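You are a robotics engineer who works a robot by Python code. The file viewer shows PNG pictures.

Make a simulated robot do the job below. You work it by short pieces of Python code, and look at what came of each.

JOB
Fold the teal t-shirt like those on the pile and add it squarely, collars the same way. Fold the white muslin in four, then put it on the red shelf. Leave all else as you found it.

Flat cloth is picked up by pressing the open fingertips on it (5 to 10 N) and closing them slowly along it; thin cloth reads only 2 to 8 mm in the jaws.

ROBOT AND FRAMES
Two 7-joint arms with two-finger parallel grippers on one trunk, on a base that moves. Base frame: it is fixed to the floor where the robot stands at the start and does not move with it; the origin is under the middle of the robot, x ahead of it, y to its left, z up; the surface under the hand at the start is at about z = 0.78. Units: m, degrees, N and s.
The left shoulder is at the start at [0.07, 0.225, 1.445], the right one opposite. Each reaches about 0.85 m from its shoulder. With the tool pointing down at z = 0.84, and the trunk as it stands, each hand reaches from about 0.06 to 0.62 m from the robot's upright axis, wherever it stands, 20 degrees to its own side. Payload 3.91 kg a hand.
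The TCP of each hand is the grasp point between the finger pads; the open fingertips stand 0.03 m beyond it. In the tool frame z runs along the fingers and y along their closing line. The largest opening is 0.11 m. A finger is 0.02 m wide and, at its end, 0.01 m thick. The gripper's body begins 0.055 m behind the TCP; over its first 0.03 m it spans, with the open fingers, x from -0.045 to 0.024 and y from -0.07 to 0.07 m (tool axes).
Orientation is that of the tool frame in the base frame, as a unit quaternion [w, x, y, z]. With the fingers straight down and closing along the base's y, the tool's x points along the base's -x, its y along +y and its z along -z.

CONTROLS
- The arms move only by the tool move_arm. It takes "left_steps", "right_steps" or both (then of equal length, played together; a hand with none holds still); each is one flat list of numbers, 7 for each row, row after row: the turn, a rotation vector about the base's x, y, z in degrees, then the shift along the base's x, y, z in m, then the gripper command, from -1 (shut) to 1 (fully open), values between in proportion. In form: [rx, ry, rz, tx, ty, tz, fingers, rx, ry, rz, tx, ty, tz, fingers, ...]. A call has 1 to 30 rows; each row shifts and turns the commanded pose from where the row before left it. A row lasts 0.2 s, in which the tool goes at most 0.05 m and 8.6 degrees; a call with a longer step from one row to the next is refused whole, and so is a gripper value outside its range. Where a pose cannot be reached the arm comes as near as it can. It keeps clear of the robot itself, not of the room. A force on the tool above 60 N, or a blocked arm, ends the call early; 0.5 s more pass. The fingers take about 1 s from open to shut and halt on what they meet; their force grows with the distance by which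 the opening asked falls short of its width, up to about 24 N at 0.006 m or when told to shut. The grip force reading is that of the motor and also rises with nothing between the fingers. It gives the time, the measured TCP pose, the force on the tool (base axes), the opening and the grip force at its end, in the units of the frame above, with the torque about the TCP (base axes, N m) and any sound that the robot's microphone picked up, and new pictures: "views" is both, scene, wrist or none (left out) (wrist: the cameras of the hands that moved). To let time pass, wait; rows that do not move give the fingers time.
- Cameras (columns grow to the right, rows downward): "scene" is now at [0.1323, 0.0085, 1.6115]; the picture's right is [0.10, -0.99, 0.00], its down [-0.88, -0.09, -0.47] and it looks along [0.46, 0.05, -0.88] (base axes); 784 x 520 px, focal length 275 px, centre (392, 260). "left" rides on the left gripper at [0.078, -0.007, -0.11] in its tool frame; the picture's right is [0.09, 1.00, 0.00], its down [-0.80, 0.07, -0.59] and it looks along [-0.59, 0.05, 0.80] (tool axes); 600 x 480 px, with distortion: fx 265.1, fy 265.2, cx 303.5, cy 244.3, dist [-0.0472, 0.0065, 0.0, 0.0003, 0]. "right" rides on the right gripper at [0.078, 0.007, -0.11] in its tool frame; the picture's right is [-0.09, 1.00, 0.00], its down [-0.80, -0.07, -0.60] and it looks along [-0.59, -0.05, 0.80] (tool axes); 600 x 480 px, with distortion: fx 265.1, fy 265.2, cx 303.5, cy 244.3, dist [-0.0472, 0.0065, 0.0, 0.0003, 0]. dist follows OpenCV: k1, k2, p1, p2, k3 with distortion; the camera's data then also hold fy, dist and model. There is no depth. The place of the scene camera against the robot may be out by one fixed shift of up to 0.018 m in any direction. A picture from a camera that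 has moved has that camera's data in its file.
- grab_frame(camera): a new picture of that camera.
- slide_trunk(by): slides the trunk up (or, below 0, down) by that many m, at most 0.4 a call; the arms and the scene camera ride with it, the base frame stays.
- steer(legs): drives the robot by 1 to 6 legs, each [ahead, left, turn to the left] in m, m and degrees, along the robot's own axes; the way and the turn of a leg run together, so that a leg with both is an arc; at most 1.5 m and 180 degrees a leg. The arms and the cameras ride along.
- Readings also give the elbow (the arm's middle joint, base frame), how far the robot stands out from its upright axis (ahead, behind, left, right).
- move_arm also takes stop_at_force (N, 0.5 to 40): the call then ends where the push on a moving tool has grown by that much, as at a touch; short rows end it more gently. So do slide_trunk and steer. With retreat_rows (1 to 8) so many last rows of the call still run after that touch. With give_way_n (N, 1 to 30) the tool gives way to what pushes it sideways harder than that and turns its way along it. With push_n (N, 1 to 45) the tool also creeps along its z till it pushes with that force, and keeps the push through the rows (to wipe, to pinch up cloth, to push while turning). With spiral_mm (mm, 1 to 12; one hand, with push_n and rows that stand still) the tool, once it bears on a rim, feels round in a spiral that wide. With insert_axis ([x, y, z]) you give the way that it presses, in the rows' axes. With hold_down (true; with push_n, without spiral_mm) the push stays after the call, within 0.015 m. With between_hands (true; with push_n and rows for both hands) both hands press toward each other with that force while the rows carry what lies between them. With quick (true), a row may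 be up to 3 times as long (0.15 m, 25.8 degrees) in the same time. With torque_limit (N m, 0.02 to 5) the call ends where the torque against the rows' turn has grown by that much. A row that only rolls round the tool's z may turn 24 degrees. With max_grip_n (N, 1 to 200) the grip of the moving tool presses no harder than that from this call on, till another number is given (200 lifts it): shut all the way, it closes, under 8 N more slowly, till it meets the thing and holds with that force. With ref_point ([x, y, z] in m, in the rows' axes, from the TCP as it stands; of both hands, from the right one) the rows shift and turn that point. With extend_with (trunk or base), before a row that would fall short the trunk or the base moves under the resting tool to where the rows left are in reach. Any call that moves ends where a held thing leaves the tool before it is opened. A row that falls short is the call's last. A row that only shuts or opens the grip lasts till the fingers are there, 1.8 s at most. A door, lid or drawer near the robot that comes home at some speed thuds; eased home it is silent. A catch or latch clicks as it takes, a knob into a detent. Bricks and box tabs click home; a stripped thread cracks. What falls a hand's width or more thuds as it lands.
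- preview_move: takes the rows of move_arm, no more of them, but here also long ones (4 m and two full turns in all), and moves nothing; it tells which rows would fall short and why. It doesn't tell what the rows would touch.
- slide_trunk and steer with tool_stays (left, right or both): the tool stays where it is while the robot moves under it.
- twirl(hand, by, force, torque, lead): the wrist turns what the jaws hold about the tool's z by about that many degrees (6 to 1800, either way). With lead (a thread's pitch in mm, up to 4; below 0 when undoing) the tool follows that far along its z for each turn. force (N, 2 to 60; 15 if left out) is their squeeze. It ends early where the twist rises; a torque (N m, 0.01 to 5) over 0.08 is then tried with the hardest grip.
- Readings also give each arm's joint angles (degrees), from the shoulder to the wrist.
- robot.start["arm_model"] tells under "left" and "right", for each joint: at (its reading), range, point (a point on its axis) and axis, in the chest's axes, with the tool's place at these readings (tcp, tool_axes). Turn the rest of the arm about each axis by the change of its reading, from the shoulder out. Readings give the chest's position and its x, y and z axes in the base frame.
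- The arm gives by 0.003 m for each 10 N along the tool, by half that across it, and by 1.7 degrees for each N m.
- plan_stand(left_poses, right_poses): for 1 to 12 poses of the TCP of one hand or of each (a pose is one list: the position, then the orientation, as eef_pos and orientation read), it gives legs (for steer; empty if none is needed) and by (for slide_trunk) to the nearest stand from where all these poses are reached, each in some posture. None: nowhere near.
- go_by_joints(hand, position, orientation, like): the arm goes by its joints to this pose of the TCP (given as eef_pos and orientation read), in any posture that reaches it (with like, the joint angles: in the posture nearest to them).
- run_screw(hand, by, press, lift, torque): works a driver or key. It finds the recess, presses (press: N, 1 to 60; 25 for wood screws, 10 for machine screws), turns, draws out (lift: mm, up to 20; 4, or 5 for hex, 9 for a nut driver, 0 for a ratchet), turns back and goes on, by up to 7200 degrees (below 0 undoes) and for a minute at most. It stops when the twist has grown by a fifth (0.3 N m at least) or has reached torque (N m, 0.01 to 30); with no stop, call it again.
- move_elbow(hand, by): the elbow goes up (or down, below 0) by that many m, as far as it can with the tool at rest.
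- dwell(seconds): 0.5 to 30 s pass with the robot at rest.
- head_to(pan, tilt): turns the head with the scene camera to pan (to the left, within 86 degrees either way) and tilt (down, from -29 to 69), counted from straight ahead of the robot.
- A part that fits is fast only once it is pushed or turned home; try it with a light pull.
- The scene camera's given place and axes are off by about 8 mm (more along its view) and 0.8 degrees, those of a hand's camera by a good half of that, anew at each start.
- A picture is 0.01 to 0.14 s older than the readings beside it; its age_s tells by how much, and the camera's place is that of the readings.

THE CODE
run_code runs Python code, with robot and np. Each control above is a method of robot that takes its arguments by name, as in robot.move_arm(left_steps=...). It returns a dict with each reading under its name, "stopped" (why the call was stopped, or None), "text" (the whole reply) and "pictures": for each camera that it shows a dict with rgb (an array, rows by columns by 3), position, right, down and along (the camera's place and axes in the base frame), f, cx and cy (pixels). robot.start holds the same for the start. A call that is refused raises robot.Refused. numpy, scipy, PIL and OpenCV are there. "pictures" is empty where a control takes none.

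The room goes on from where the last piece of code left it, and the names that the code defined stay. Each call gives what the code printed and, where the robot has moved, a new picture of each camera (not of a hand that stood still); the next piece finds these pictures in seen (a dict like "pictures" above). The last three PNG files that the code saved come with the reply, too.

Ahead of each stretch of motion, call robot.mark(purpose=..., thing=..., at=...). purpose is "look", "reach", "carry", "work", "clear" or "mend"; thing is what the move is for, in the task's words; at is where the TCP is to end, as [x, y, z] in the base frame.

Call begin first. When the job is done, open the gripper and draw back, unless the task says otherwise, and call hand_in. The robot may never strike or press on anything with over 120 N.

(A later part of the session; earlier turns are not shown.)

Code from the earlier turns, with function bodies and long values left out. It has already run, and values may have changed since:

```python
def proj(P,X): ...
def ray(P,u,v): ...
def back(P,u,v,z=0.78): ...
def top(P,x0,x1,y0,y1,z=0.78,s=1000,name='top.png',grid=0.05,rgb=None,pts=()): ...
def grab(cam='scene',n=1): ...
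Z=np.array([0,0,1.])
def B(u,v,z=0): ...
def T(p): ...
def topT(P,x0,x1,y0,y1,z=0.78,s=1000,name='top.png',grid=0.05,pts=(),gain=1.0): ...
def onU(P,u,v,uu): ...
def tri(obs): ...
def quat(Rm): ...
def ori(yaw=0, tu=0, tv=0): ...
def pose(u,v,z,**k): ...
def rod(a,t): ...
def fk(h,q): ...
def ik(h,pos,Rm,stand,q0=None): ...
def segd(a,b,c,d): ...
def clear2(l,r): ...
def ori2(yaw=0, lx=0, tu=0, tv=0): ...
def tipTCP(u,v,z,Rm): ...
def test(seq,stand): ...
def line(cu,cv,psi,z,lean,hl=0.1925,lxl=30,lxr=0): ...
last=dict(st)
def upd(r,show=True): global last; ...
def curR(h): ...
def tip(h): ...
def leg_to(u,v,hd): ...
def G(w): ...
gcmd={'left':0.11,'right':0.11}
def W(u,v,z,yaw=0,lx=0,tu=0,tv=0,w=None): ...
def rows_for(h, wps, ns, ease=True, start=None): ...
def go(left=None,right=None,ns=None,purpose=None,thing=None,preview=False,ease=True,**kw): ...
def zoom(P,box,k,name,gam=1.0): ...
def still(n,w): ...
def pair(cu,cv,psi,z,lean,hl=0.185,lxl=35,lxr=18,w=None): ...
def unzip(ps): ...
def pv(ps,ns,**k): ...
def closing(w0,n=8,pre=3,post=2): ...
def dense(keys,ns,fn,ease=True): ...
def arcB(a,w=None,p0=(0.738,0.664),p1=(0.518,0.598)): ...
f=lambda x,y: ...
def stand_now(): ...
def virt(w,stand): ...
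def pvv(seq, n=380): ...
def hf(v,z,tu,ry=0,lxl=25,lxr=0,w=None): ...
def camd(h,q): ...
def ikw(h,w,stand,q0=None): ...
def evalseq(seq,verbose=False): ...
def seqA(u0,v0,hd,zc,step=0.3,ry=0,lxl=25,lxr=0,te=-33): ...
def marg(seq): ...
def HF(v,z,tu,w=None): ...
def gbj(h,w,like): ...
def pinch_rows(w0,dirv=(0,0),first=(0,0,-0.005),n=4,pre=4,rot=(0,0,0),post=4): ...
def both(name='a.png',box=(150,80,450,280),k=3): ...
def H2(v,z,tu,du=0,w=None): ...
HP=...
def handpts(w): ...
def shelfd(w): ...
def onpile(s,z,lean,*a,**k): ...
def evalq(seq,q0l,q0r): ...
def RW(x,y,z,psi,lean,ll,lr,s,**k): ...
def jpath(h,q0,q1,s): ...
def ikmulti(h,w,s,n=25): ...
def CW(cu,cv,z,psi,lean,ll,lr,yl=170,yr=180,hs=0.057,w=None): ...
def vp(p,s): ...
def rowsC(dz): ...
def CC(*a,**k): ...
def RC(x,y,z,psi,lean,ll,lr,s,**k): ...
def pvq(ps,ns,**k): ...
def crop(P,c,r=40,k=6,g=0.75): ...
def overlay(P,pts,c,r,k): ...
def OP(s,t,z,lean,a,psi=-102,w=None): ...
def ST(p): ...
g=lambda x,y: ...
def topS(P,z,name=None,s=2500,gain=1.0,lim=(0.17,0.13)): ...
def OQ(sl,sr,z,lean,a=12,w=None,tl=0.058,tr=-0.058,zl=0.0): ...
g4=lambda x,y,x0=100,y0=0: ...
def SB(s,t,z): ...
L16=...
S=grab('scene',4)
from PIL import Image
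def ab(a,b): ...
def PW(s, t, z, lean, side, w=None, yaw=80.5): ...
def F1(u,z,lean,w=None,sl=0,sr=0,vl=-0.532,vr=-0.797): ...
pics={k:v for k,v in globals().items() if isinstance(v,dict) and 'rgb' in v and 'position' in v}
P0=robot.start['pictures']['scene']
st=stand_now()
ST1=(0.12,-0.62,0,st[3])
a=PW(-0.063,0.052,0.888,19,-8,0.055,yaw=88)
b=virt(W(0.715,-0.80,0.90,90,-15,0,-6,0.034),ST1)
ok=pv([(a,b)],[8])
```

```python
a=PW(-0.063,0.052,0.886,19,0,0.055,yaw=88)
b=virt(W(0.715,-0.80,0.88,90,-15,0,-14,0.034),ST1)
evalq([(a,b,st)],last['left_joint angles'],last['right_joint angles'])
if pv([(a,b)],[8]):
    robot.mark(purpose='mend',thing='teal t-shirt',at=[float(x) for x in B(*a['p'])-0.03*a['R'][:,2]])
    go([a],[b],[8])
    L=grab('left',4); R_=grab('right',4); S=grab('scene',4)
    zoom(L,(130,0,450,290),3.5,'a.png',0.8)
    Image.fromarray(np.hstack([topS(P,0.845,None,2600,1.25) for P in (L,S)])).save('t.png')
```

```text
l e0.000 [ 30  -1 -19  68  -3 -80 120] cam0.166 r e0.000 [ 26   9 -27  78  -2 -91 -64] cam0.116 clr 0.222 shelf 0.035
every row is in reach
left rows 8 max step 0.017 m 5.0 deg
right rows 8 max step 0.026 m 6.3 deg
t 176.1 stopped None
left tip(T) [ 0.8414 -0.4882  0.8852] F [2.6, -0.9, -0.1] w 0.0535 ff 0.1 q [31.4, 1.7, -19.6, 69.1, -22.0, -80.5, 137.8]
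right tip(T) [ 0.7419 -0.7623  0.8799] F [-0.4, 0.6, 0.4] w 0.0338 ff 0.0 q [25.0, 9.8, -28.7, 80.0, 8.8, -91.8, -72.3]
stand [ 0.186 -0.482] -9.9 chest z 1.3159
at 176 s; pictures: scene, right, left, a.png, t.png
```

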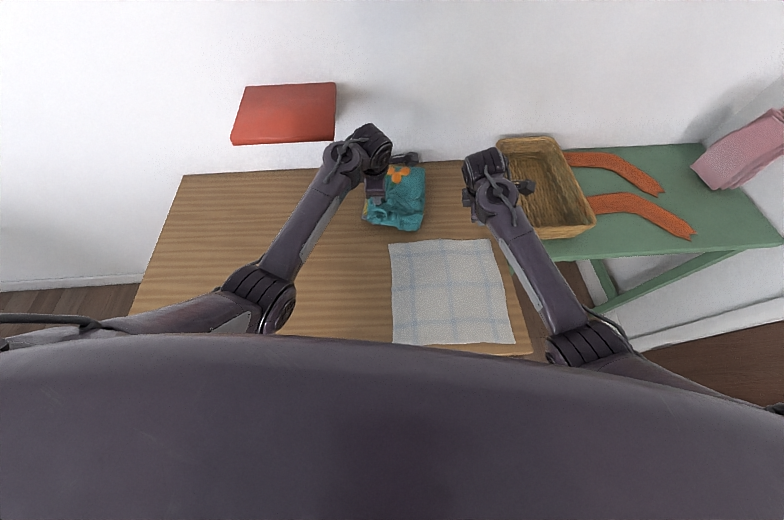

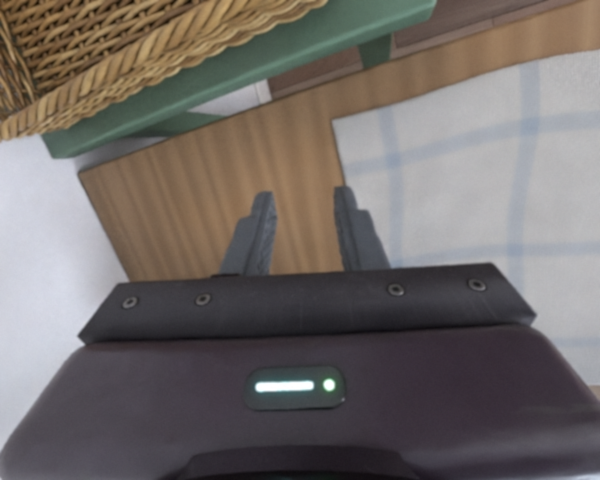

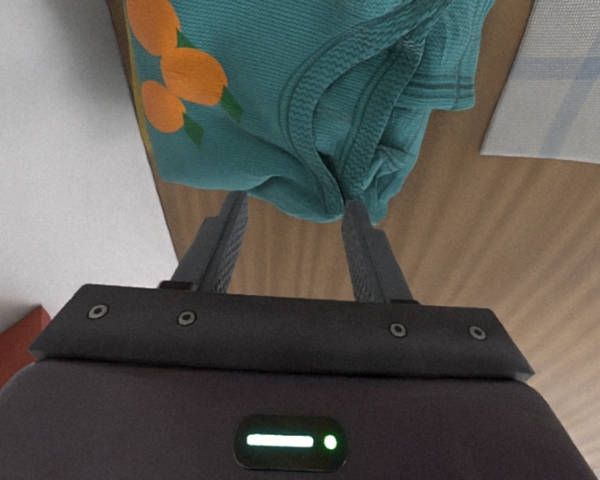

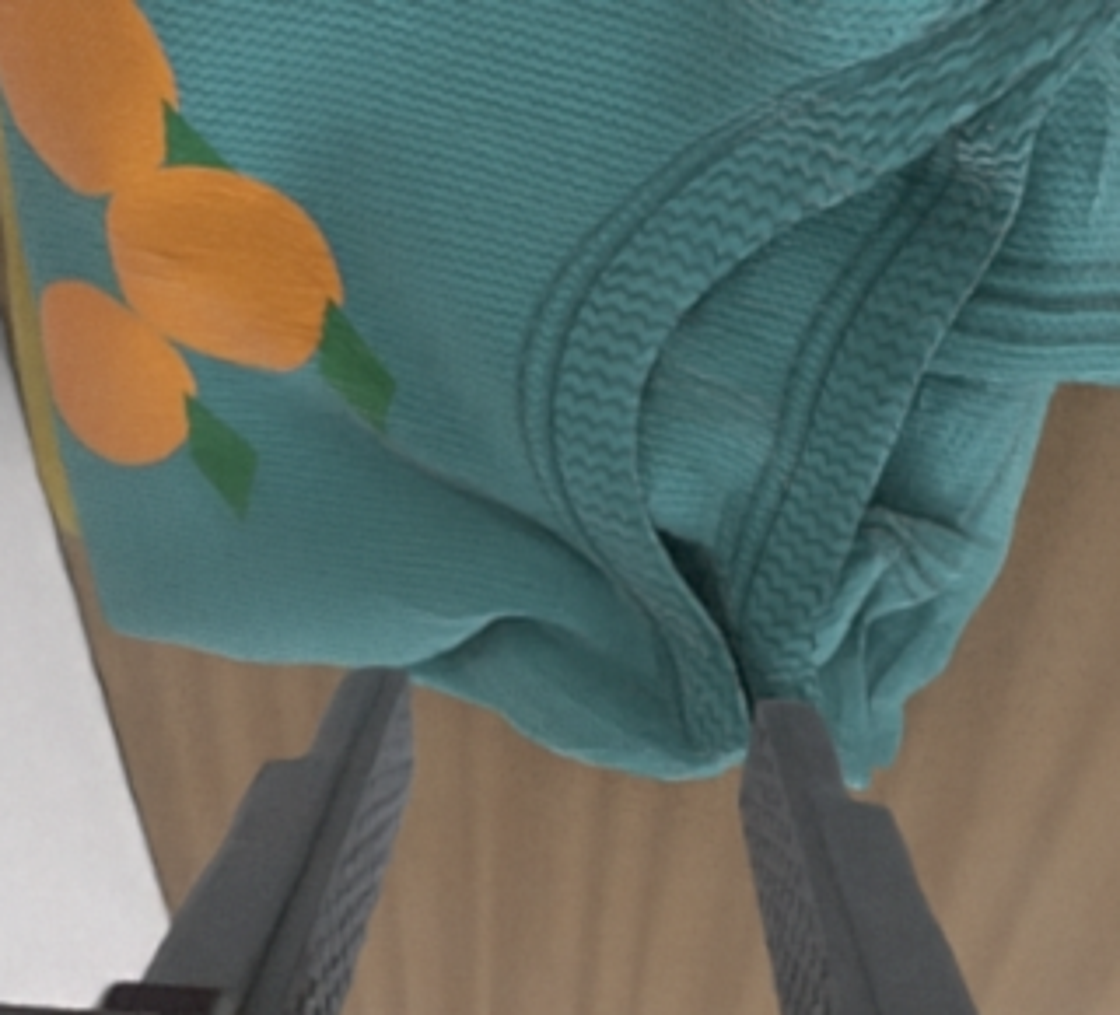

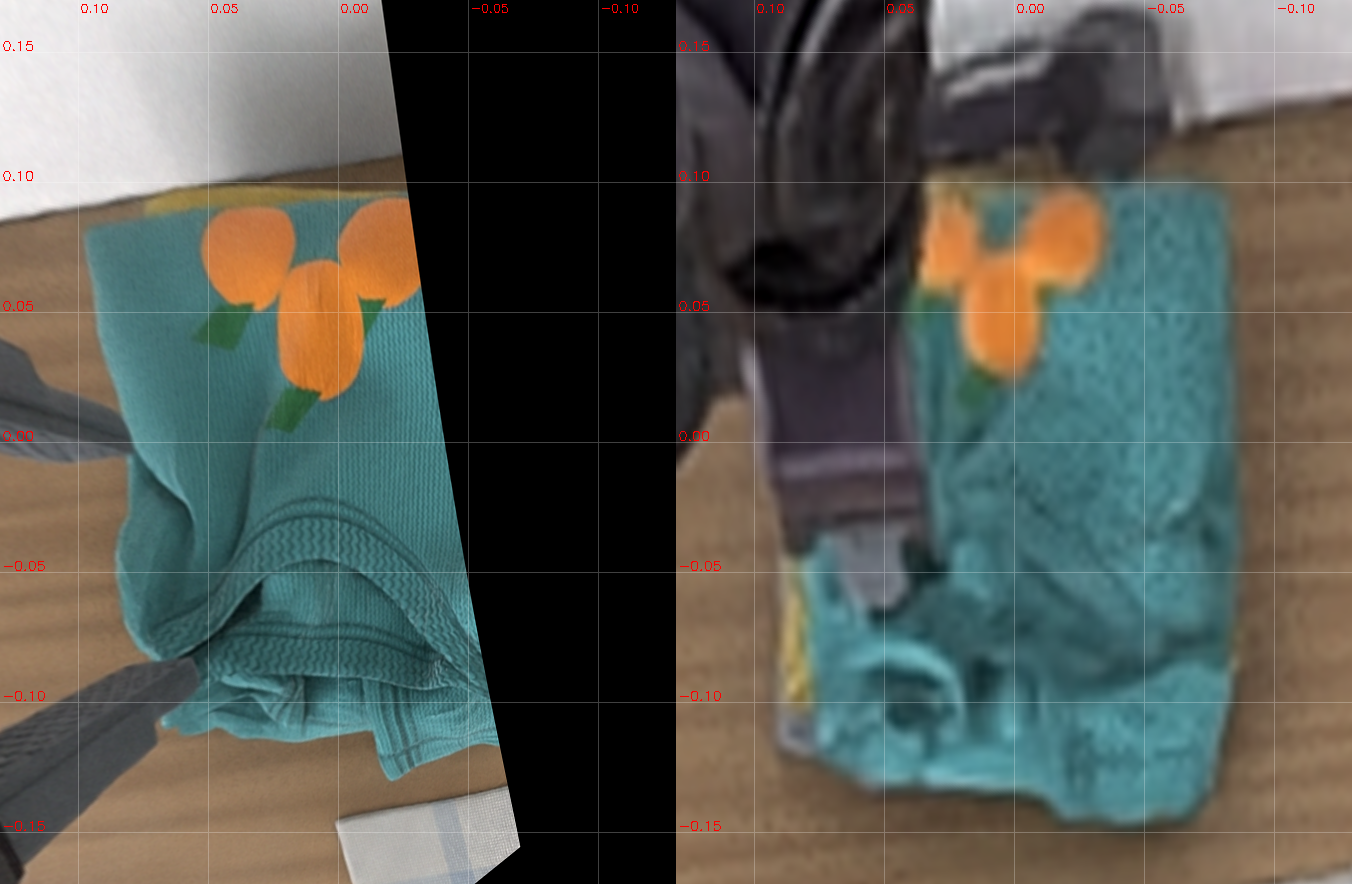

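```python
L17=L
def ab(a,b):
    pa=(140+a[0]/4.5,a[1]/4.5); pb=(130+b[0]/3.5,b[1]/3.5)
    p=tri([(L16,*pa),(L17,*pb)])
    return np.round(ST(T(p)),3),np.round([np.linalg.norm(proj(L16,p)-pa),np.linalg.norm(proj(L17,p)-pb)],1)
for n,a,b in [('collar left',(558,805),(745,745)),('flap inner',(765,593),(975,540)),('leaf c',(338,660),(388,430)),('leaf l',(282,765),(245,520)),('dimple',(440,768),(505,617)),('fold L',(268,900),(108,628)),
   ('left loop',(808,885),(862,786)),('flap crest',(655,592),(880,512)),('arch',(688,715),(862,625)),('back collar kink',(635,320),(1020,200)),('neck inner',(470,660),(655,530)),('back collar left',(598,715),(815,660))]:
    print(n,*ab(a,b))
```

```text
collar left [-0.085  0.053  0.867] [2.4 3.4]
flap inner [-0.111  0.017  0.83 ] [1.  1.3]
leaf c [-0.004  0.022  0.859] [0.7 1.2]
leaf l [0.023 0.046 0.865] [0.6 1. ]
dimple [-0.032  0.049  0.857] [2.8 4.2]
fold L [0.07  0.088 0.855] [1.3 2.2]
left loop [-0.112  0.076  0.824] [2.3 2.8]
flap crest [-0.093  0.015  0.841] [0.9 1.2]
arch [-0.097  0.037  0.839] [0.3 0.3]
back collar kink [-0.095 -0.033  0.841] [1.4 2.3]
neck inner [-0.057  0.024  0.861] [0.7 1. ]
back collar left [-0.091  0.037  0.859] [2.1 2.9]
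at 176 s; pictures: none, as the robot has not moved
```

```python
wp=[PW(-0.068,0.048,0.862,19,0,0.055,88),PW(-0.069,0.048,0.837,19,0,0.055,88),PW(-0.080,0.047,0.834,19,0,0.055,88),PW(-0.094,0.046,0.834,19,0,0.055,88),PW(-0.097,0.046,0.86,19,0,0.055,88),PW(-0.10,0.045,0.90,19,0,0.055,88)]
ns=[2,3,2,3,2,2]
r=go(wp,None,ns,preview=True)
if 'every row' in r['text']:
    go(wp,None,ns,'mend','teal t-shirt')
    L=grab('left',4); S=grab('scene',4)
    zoom(L,(110,0,430,290),3.5,'a.png',0.8)
    Image.fromarray(np.hstack([topS(P,0.845,None,2600,1.25) for P in (L,S)])).save('t.png')
```

```text
left rows 14 max step 0.019 m 0.2 deg
every row is in reach
left rows 14 max step 0.019 m 0.2 deg
t 179.3 stopped None
left tip(T) [ 0.8018 -0.4889  0.9004] F [2.6, 0.9, -0.9] w 0.0542 ff 0.1 q [24.4, 2.2, -19.7, 81.5, -22.3, -86.1, 139.4]
right tip(T) [ 0.7417 -0.7623  0.8798] F [-0.4, 0.9, 0.5] w 0.0338 ff 0.0 q [25.0, 9.8, -28.7, 80.0, 8.8, -91.8, -72.3]
stand [ 0.186 -0.482] -9.9 chest z 1.316
at 179 s; pictures: scene, left, a.png, t.png
```

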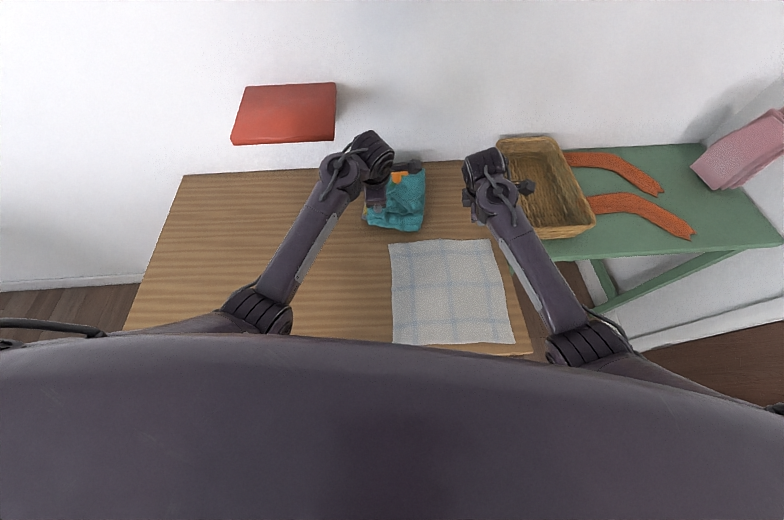

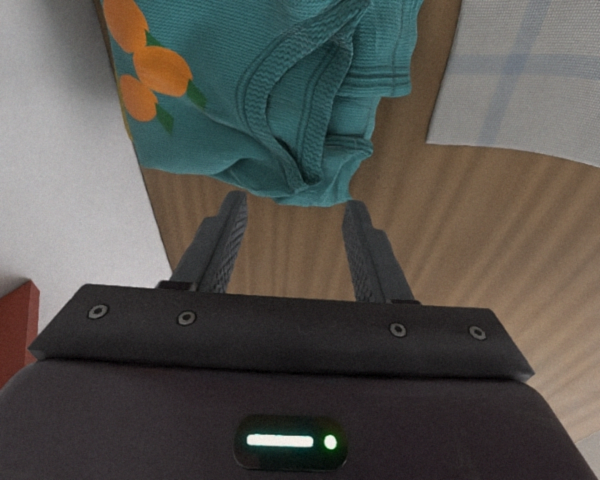

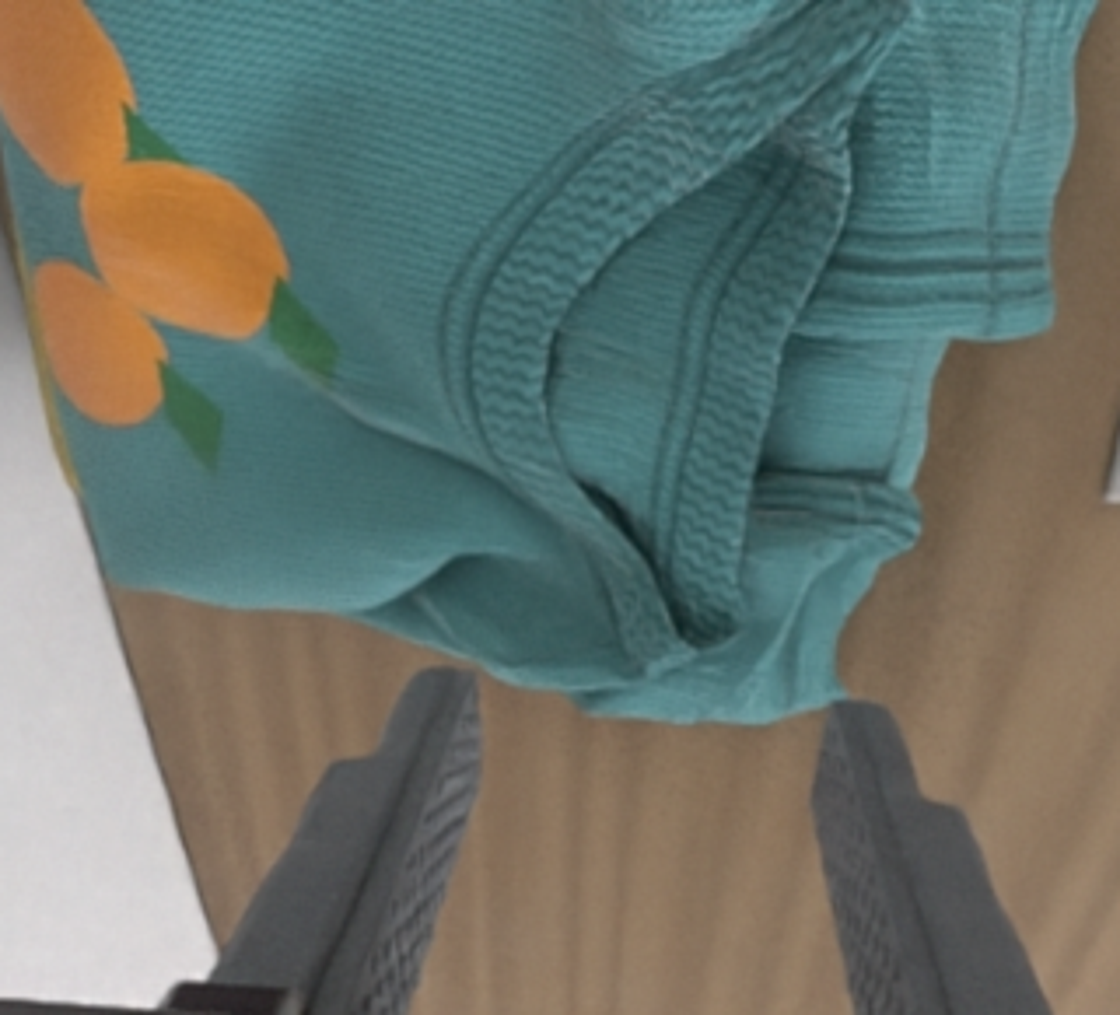

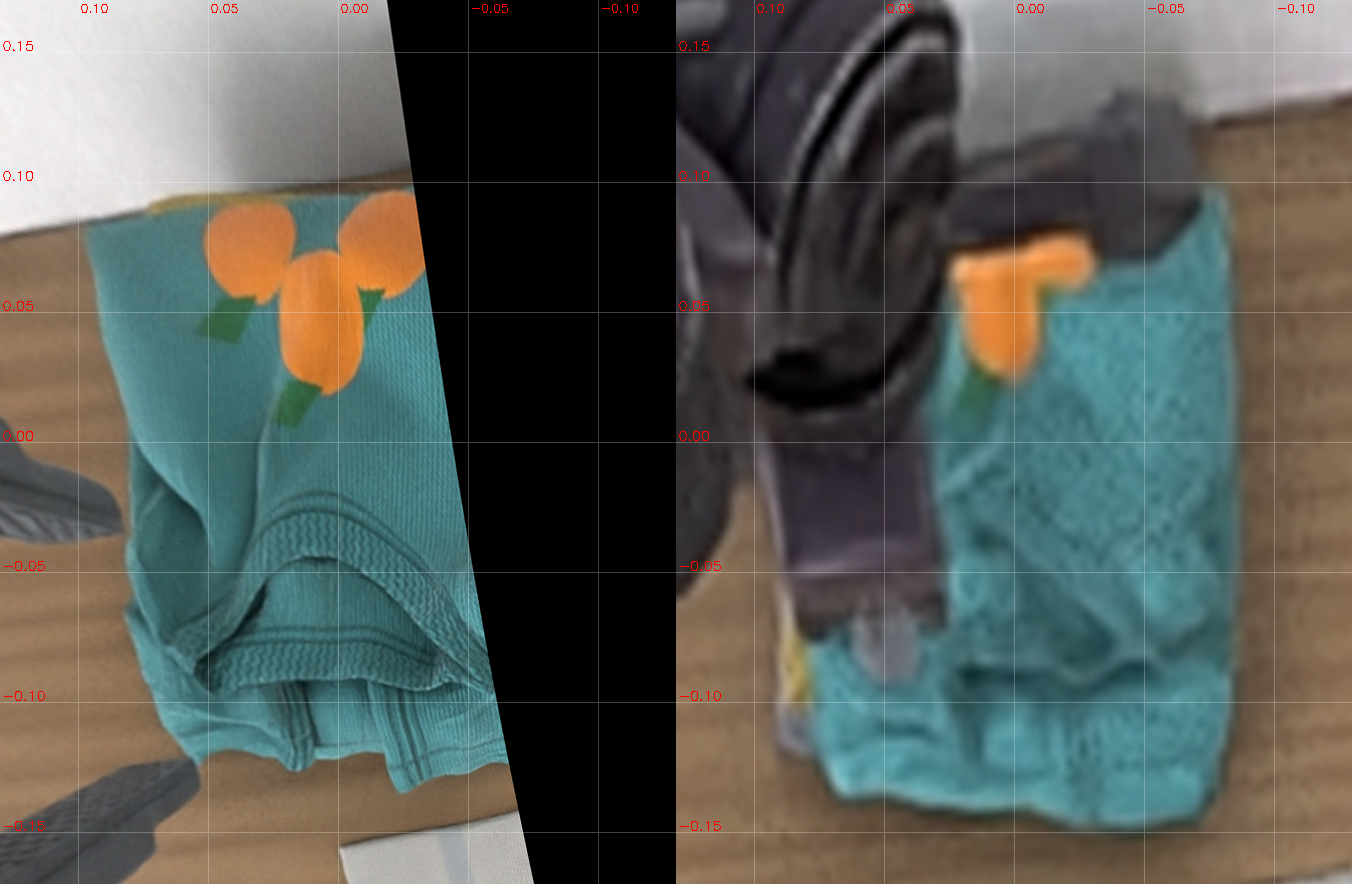

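```python
S8=S; L18=L
leg=leg_to(0.12,-0.625,0); print(leg)
robot.mark(purpose='reach',thing='white muslin',at=[float(x) for x in B(0.72,-0.80,0.91)])
upd(robot.steer(legs=[leg]))
L=grab('left',4); R_=grab('right',4); S=grab('scene',4)
Image.fromarray(np.hstack([topT(P,0.38,0.80,-0.88,-0.46,z=0.782,s=1500,name=None,gain=1.1) for P in (L,R_,S8)])).save('t.png')
```

```text
[-0.05345579088238198, -0.14795500562756228, 9.899999999999999]
t 181.3 stopped None
left tip(T) [ 0.7289 -0.5273  0.9005] F [1.5, 0.9, 0.1] w 0.0542 ff 0.0 q [24.4, 2.2, -19.8, 81.4, -22.3, -86.1, 139.4]
right tip(T) [ 0.7152 -0.807   0.8799] F [-0.6, -1.5, 0.7] w 0.0338 ff 0.1 q [24.9, 9.8, -28.7, 80.1, 8.8, -91.8, -72.3]
stand [ 0.118 -0.627] -0.2 chest z 1.316
at 181 s; pictures: scene, right, left, t.png
```

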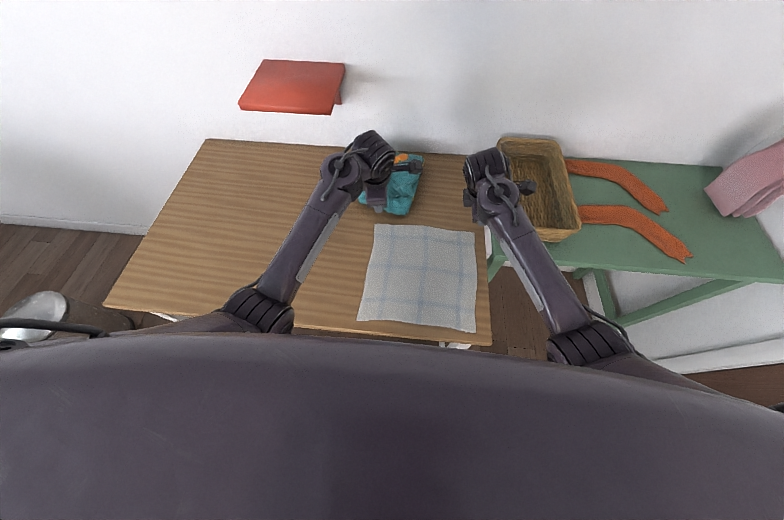

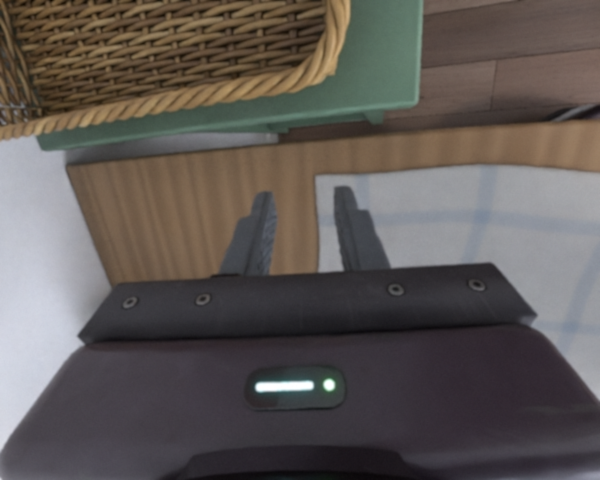

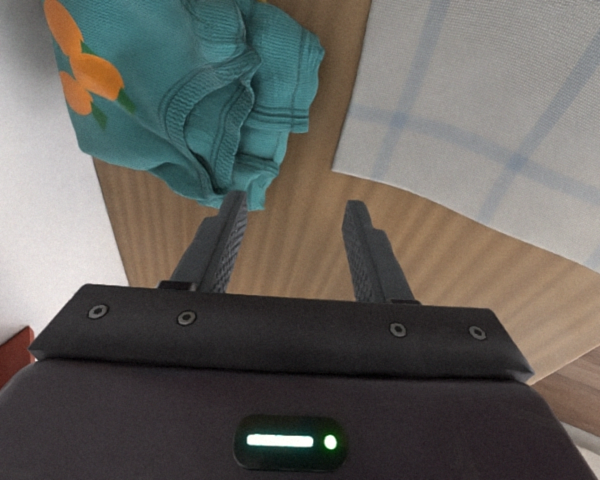

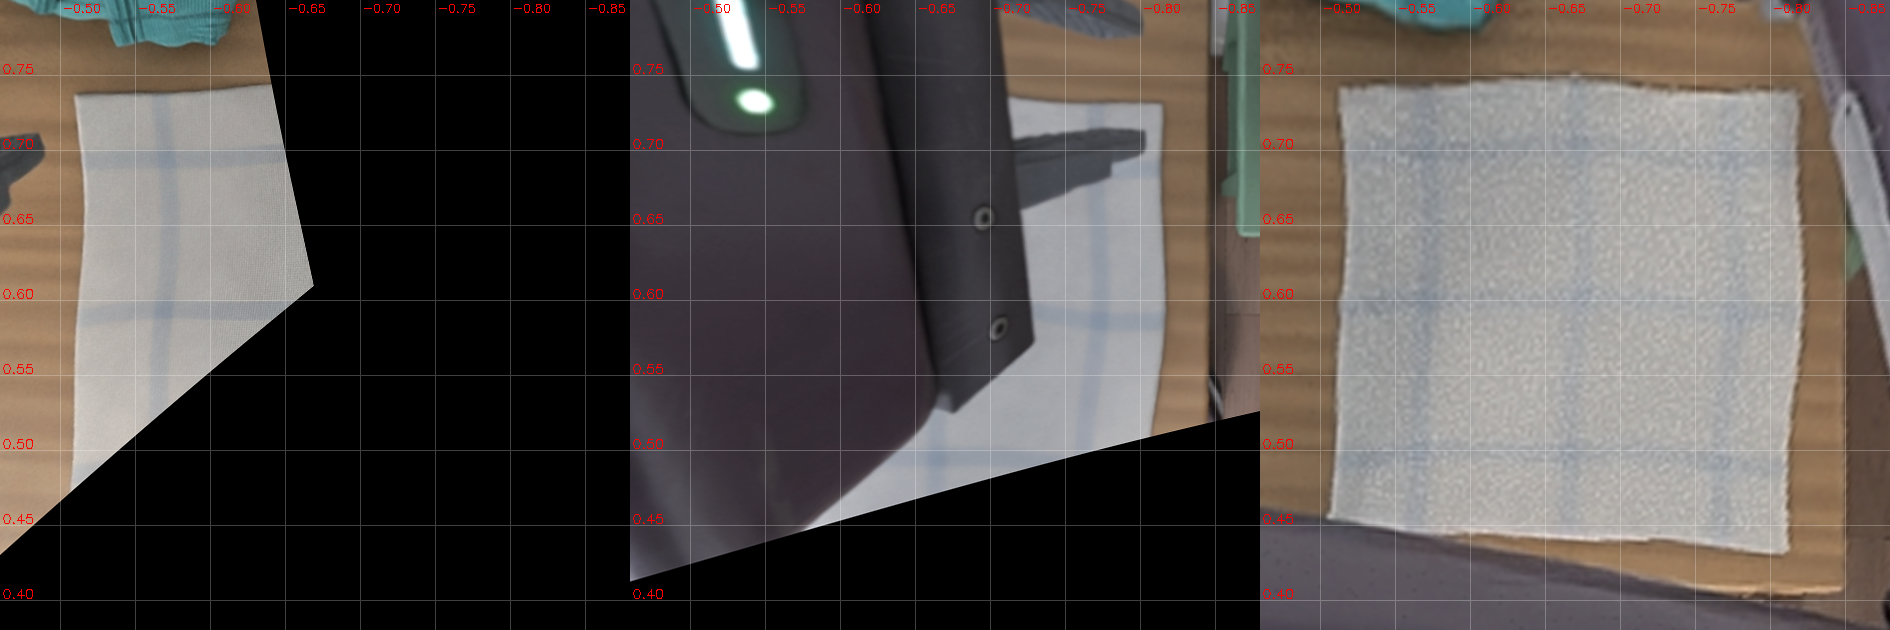

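```python
S9=S
topT(S,0.38,0.80,-0.88,-0.46,z=0.782,s=2200,name='t.png',gain=1.1)
print(T(back(L,333,170,0.782)),T(back(R_,315,175,0.782)))
zoom(L,(300,120,400,220),6,'a.png'); 
def F1(u,z,lean,w=None,sl=0,sr=-15,vl=-0.529,vr=-0.792,du=0,zr=0.002):
    return W(u,vl,z,90,sl,0,-lean,w),W(u+du,vr,z+zr,90,sr,0,-lean,w)
st=stand_now()
seq=[(*F1(0.722,0.80,-3),st),(*F1(0.722,0.783,-3),st),(*F1(0.68,0.85,8),st),(*F1(0.63,0.905,15),st),(*F1(0.49,0.905,15),(st[0]-0.14,*st[1:])),(*F1(0.45,0.84,30),(st[0]-0.14,*st[1:])),(*F1(0.43,0.80,40),(st[0]-0.14,*st[1:])),(*F1(0.40,0.80,40),(st[0]-0.14,*st[1:]))]
evalq(seq,last['left_joint angles'],last['right_joint angles'])
```

```text
[ 0.7349452  -0.51023079  0.782     ] [ 0.73058932 -0.8146923   0.782     ]
l e0.000 [ 41  -8  -9  38  -4 -82 106] cam0.156 r e0.000 [ 42  -3 -23  37  -3 -85 -70] cam0.126 clr 0.206 shelf 0.114
l e0.000 [ 42  -8  -9  32  -4 -79 106] cam0.159 r e0.000 [ 44  -4 -24  31  -3 -81 -69] cam0.129 clr 0.206 shelf 0.114
l e0.000 [ 20  -3 -16  77  -1 -90 108] cam0.152 r e0.000 [ 24   7 -28  76  -1 -94 -64] cam0.114 clr 0.206 shelf 0.126
l e0.000 [  9   2 -21 101   1 -94 111] cam0.151 r e0.000 [  15   15  -30  100   -2 -100  -58] cam0.103 clr 0.206 shelf 0.177
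l e0.000 [  9   2 -21 101   1 -94 111] cam0.151 r e0.000 [  15   15  -30  100   -2 -100  -58] cam0.103 clr 0.206 shelf 0.310
l e0.000 [  2  25 -41 106   4 -70 133] cam0.177 r e0.000 [ 16  36 -56 105   0 -81 -28] cam0.100 clr 0.206 shelf 0.388
l e0.000 [ -4  25 -49 102  32 -51 115] cam0.176 r e0.000 [  43   41 -100  102    5  -76    3] cam0.099 clr 0.206 shelf 0.439
l e0.000 [-23   6 -31 105  33 -41  87] cam0.167 r e0.000 [  49   41 -109  106    0  -78   14] cam0.098 clr 0.206 shelf 0.468
at 181 s; pictures: t.png, a.png
```

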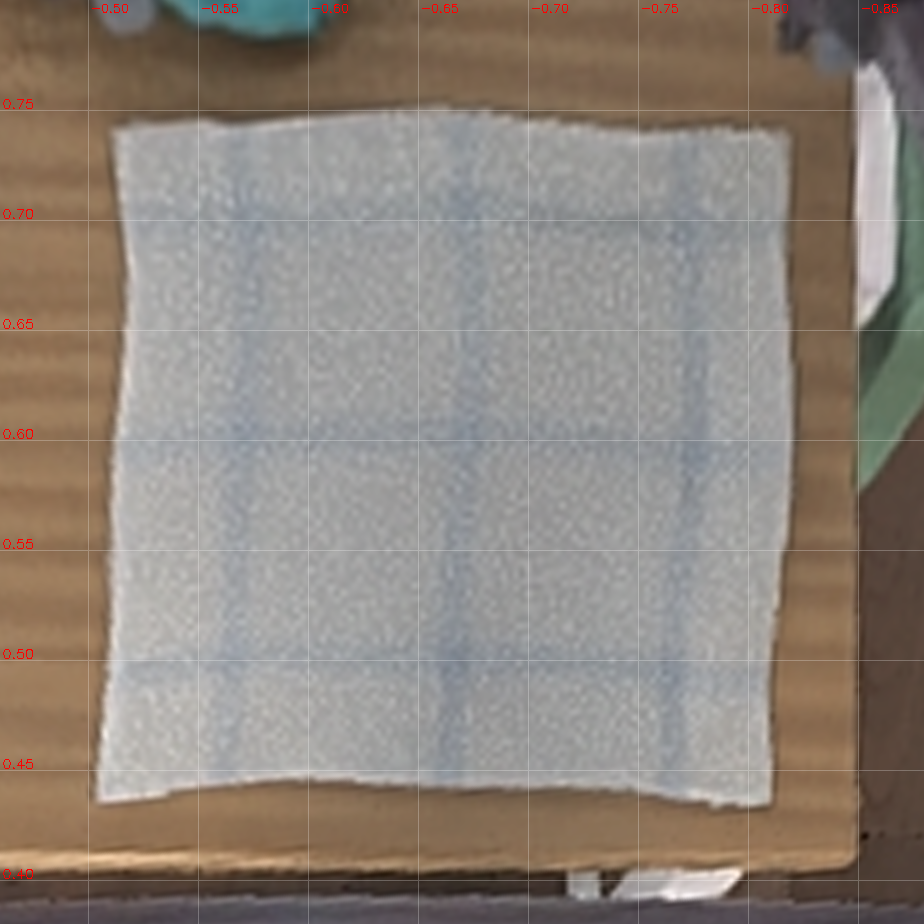

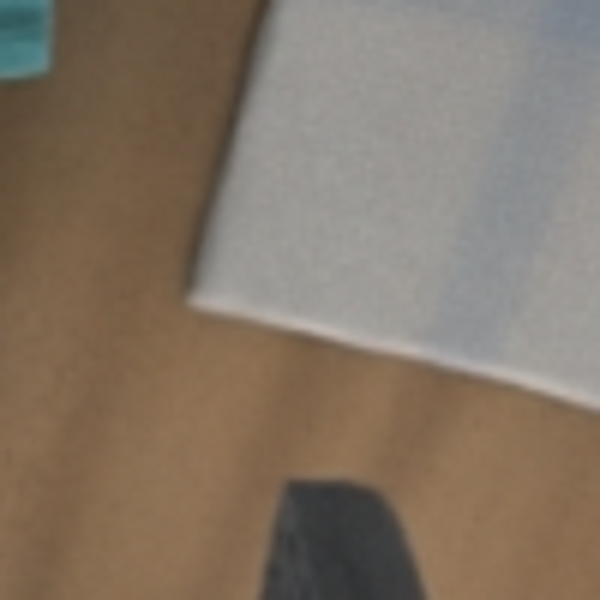

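```python
def F1(u,z,lean,w=None,sl=0,sr=-10,dv=0,zr=0.0015):
    return W(u,-0.530+dv,z,90,sl,0,-lean,w),W(u-0.001,-0.799+dv,z+zr,90,sr,0,-lean,w)
ps=[F1(0.713,0.825,2,0.032),F1(0.713,0.7895,0,0.032)]
if pv(ps,[4,3]):
    l,r_=unzip(ps); go(l,r_,[4,3],'reach','white muslin')
    both('a.png',(200,110,410,260),4)
    L=grab('left',3); R_=grab('right',3)
    print(R_['position']@Z)
```

```text
every row is in reach
left rows 7 max step 0.024 m 5.6 deg
right rows 7 max step 0.016 m 3.8 deg
t 183.2 stopped None
left tip(T) [ 0.7131 -0.5297  0.7889] F [0.7, 1.2, 0.9] w 0.0323 ff 0.1 q [34.0, -4.4, -12.3, 48.4, -23.2, -81.4, 125.7]
right tip(T) [ 0.7121 -0.7986  0.7909] F [0.1, 1.1, -0.7] w 0.0338 ff 0.1 q [31.1, 0.2, -18.6, 53.8, 2.9, -85.8, -77.4]
stand [ 0.118 -0.627] -0.2 chest z 1.316
0.9436
at 183 s; pictures: scene, right, left, a.png
```

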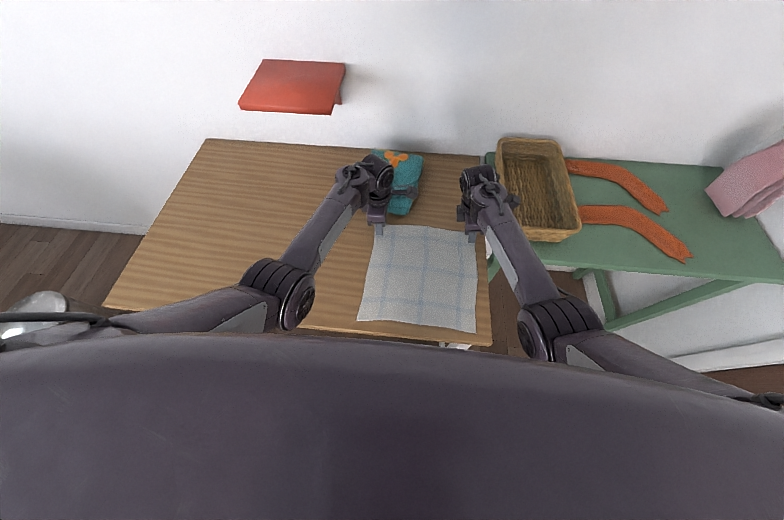

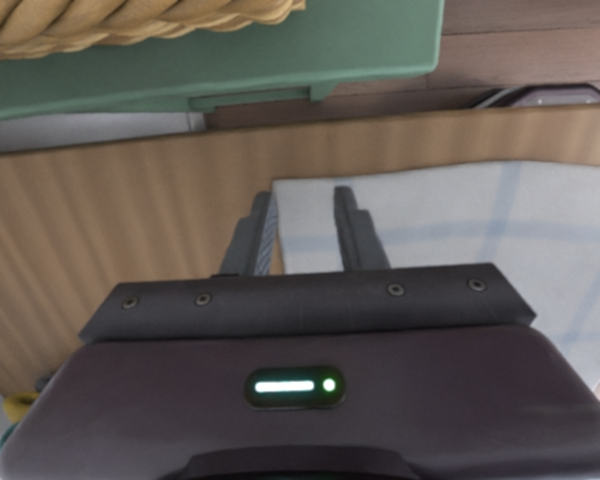

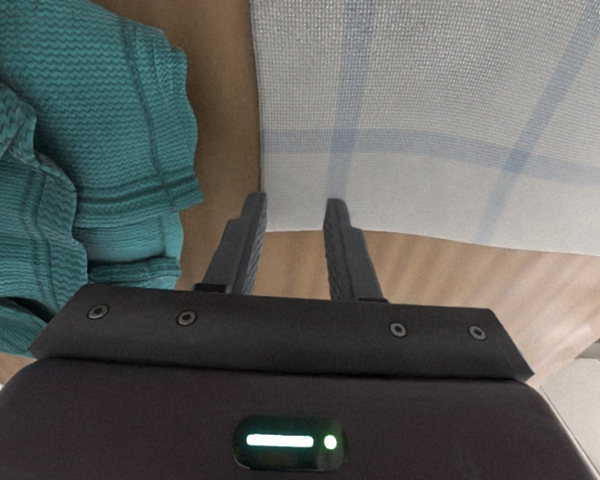

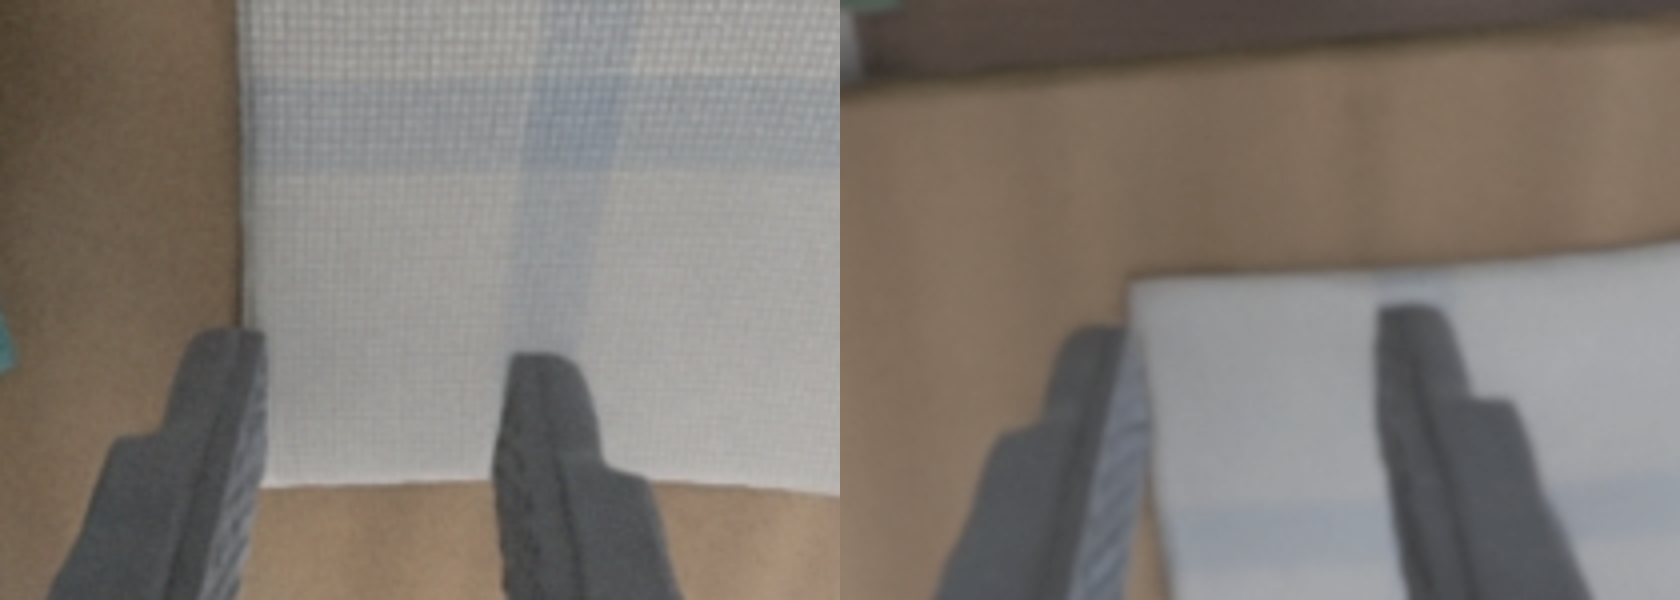

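```python
robot.mark(purpose='reach',thing='white muslin',at=[float(x) for x in B(0.70,-0.80,0.812)])
r=upd(robot.move_arm(left_steps=pinch_rows(0.032,(-1,0),(0,0,-0.005),n=4,pre=3,post=4),right_steps=pinch_rows(0.033,(-1,0),(-0.003,0,-0.005),n=4,pre=3,post=4),push_n=7,insert_axis=[0,0,-1],max_grip_n=24))
gcmd.update(left=0,right=0)
both('a.png',(200,110,410,260),4)
```

```text
t 185.9 stopped None
left tip(T) [ 0.6998 -0.5307  0.7813] F [1.1, -1.7, 7.1] w 0.002 ff 4.5 q [31.6, -4.1, -13.2, 50.6, -22.6, -81.3, 125.9]
right tip(T) [ 0.6958 -0.7973  0.7827] F [-0.7, 0.2, 7.6] w 0.002 ff 24.2 q [28.0, 0.8, -19.0, 57.0, 2.9, -85.8, -76.8]
stand [ 0.118 -0.627] -0.2 chest z 1.3161
at 186 s; pictures: scene, right, left, a.png
```

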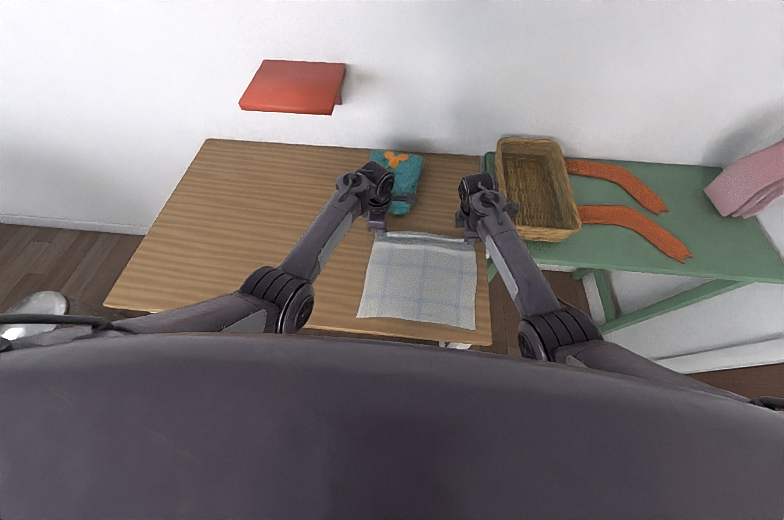

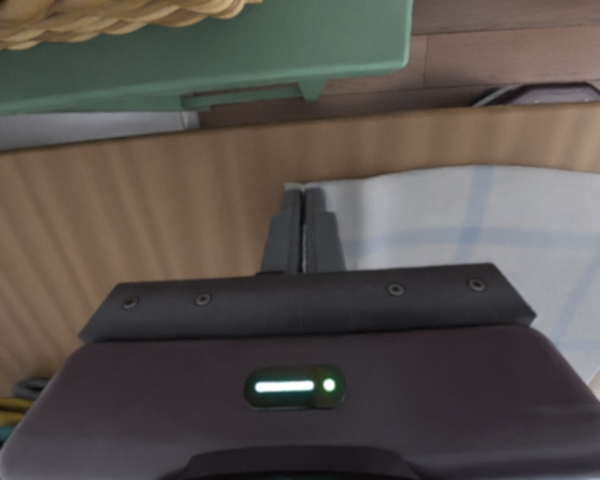

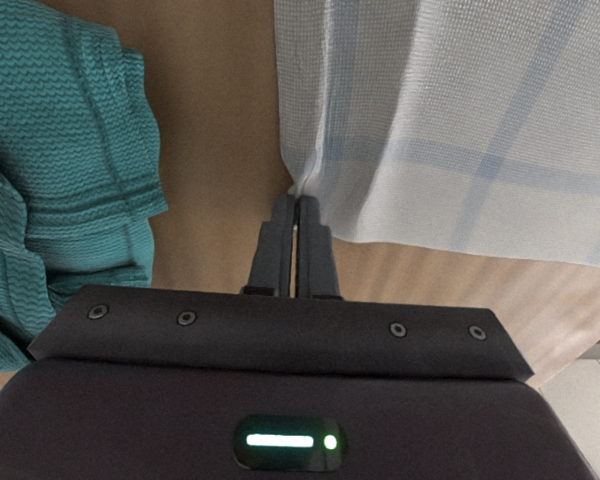

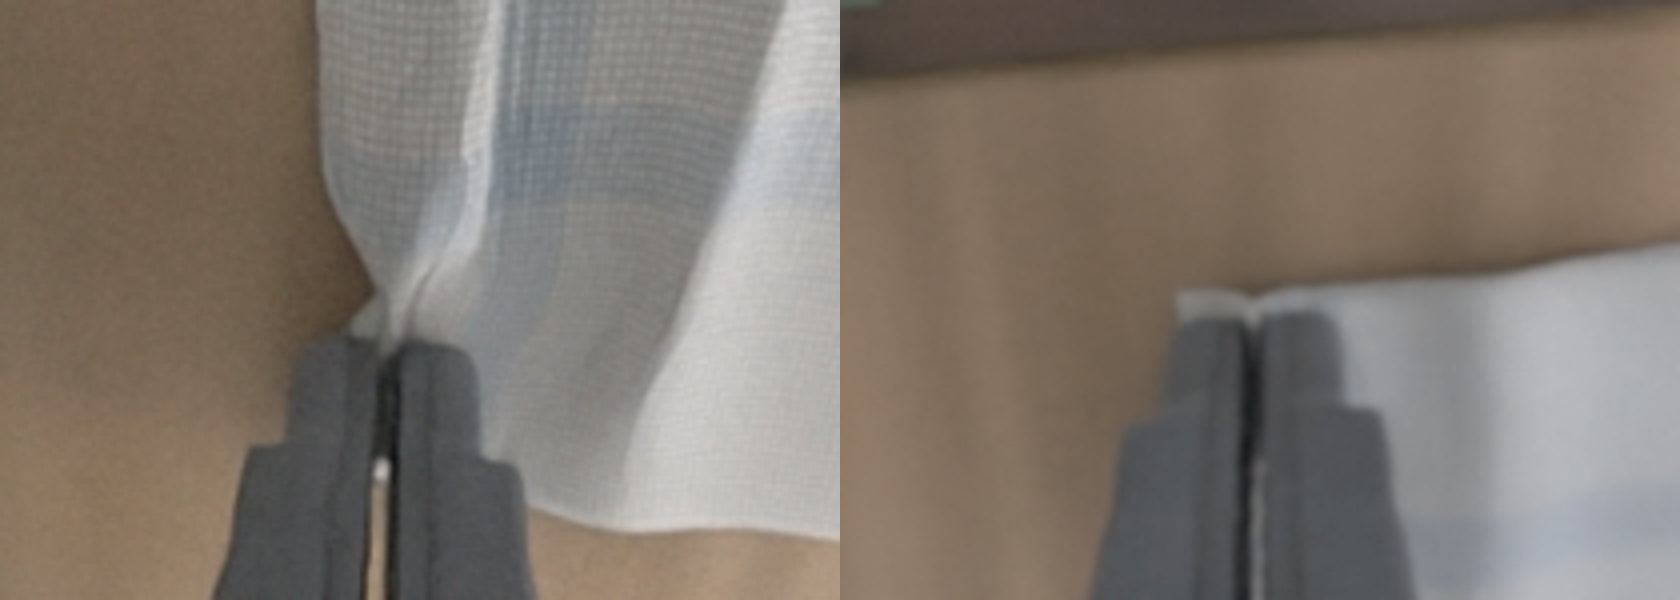

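```python
ps=[F1(0.690,0.803,2,0,dv=0.0005),F1(0.665,0.842,9,0,dv=0.0015),F1(0.63,0.876,17,0,sr=-8,dv=0.003)]
ns=[3,3,3]
if pv(ps,ns):
    l,r_=unzip(ps); go(l,r_,ns,'work','white muslin')
    both('a.png',(150,30,500,330),2.6)
    S=grab('scene',3); topT(S,0.38,0.80,-0.88,-0.46,z=0.782,s=2000,name='t.png',gain=1.1)
```

```text
every row is in reach
left rows 9 max step 0.020 m 3.2 deg
right rows 9 max step 0.020 m 3.3 deg
t 188.2 stopped None
left tip(T) [ 0.6278 -0.5265  0.873 ] F [3.5, -2.0, -0.5] w 0.002 ff 5.0 q [6.3, 4.5, -18.8, 99.8, -23.4, -88.0, 132.7]
right tip(T) [ 0.6269 -0.7964  0.8737] F [-1.0, 1.4, -0.3] w 0.002 ff 24.8 q [5.5, 13.0, -23.4, 102.6, 6.4, -90.3, -70.9]
stand [ 0.118 -0.627] -0.2 chest z 1.316
Traceback (most recent call last):
  File "code96", line 5, in <module>
    both('a.png',(150,30,500,330),2.6)
    ~~~~^^^^^^^^^^^^^^^^^^^^^^^^^^^^^^
  File "code45", line 9, in both
    ims=[Image.fromarray((255*(grab(c,2)['rgb']/255.)**0.75).astype(np.uint8)).crop(box).resize(((box[2]-box[0])*k,(box[3]-box[1])*k),Image.BICUBIC) for c in ('left','right')]
         ~~~~~~~~~~~~~~~~~~~~~~~~~~~~~~~~~~~~~~~~~~~~~~~~~~~~~~~~~~~~~~~~~~~~~~~~~~~~~~~~~~~~~~^^^^^^^^^^^^^^^^^^^^^^^^^^^^^^^^^^^^^^^^^^^^^^^^^^^^^
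TypeError: 'float' object cannot be interpreted as an integer
at 188 s; pictures: scene, right, left
```

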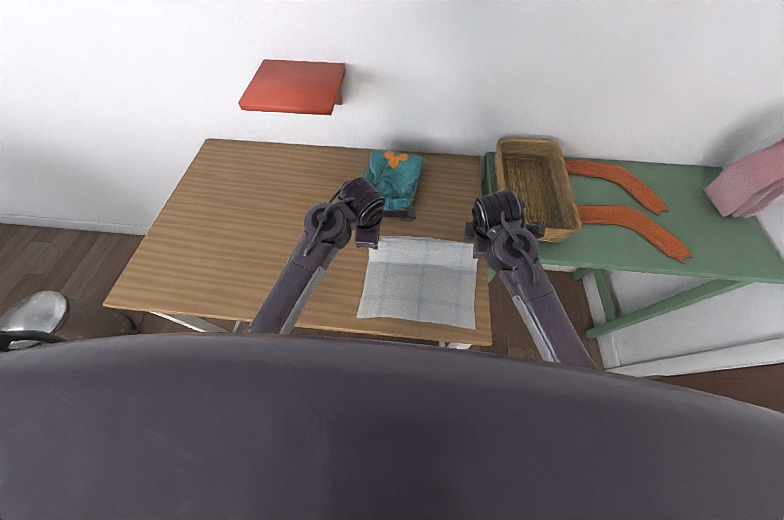

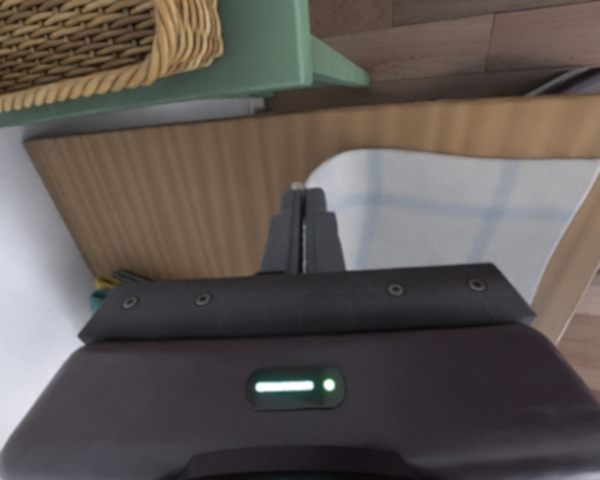

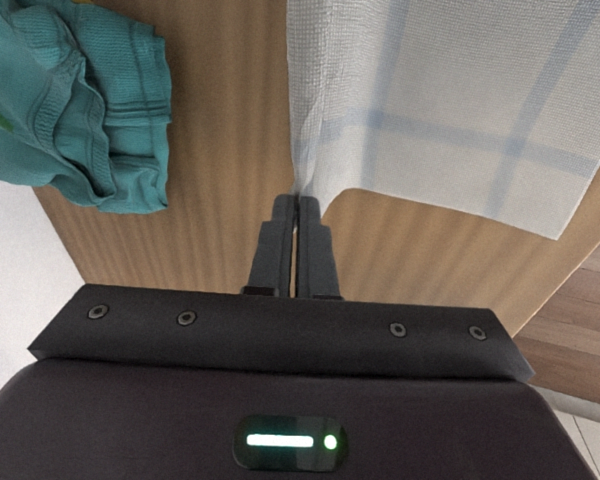

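```python
both('a.png',(200,60,420,280),4)
S=grab('scene',3); L=grab('left',3); R_=grab('right',3)
Image.fromarray(np.hstack([topT(P,0.38,0.80,-0.88,-0.46,z=0.782,s=1500,name=None,gain=1.1) for P in (L,R_,S)])).save('t.png')
print(T(back(L,557,239,0.782)),T(back(R_,599,159,0.782)))
```

```text
[ 0.43409423 -0.50185575  0.782     ] [ 0.43867654 -0.80418177  0.782     ]
at 188 s; pictures: a.png, t.png
```

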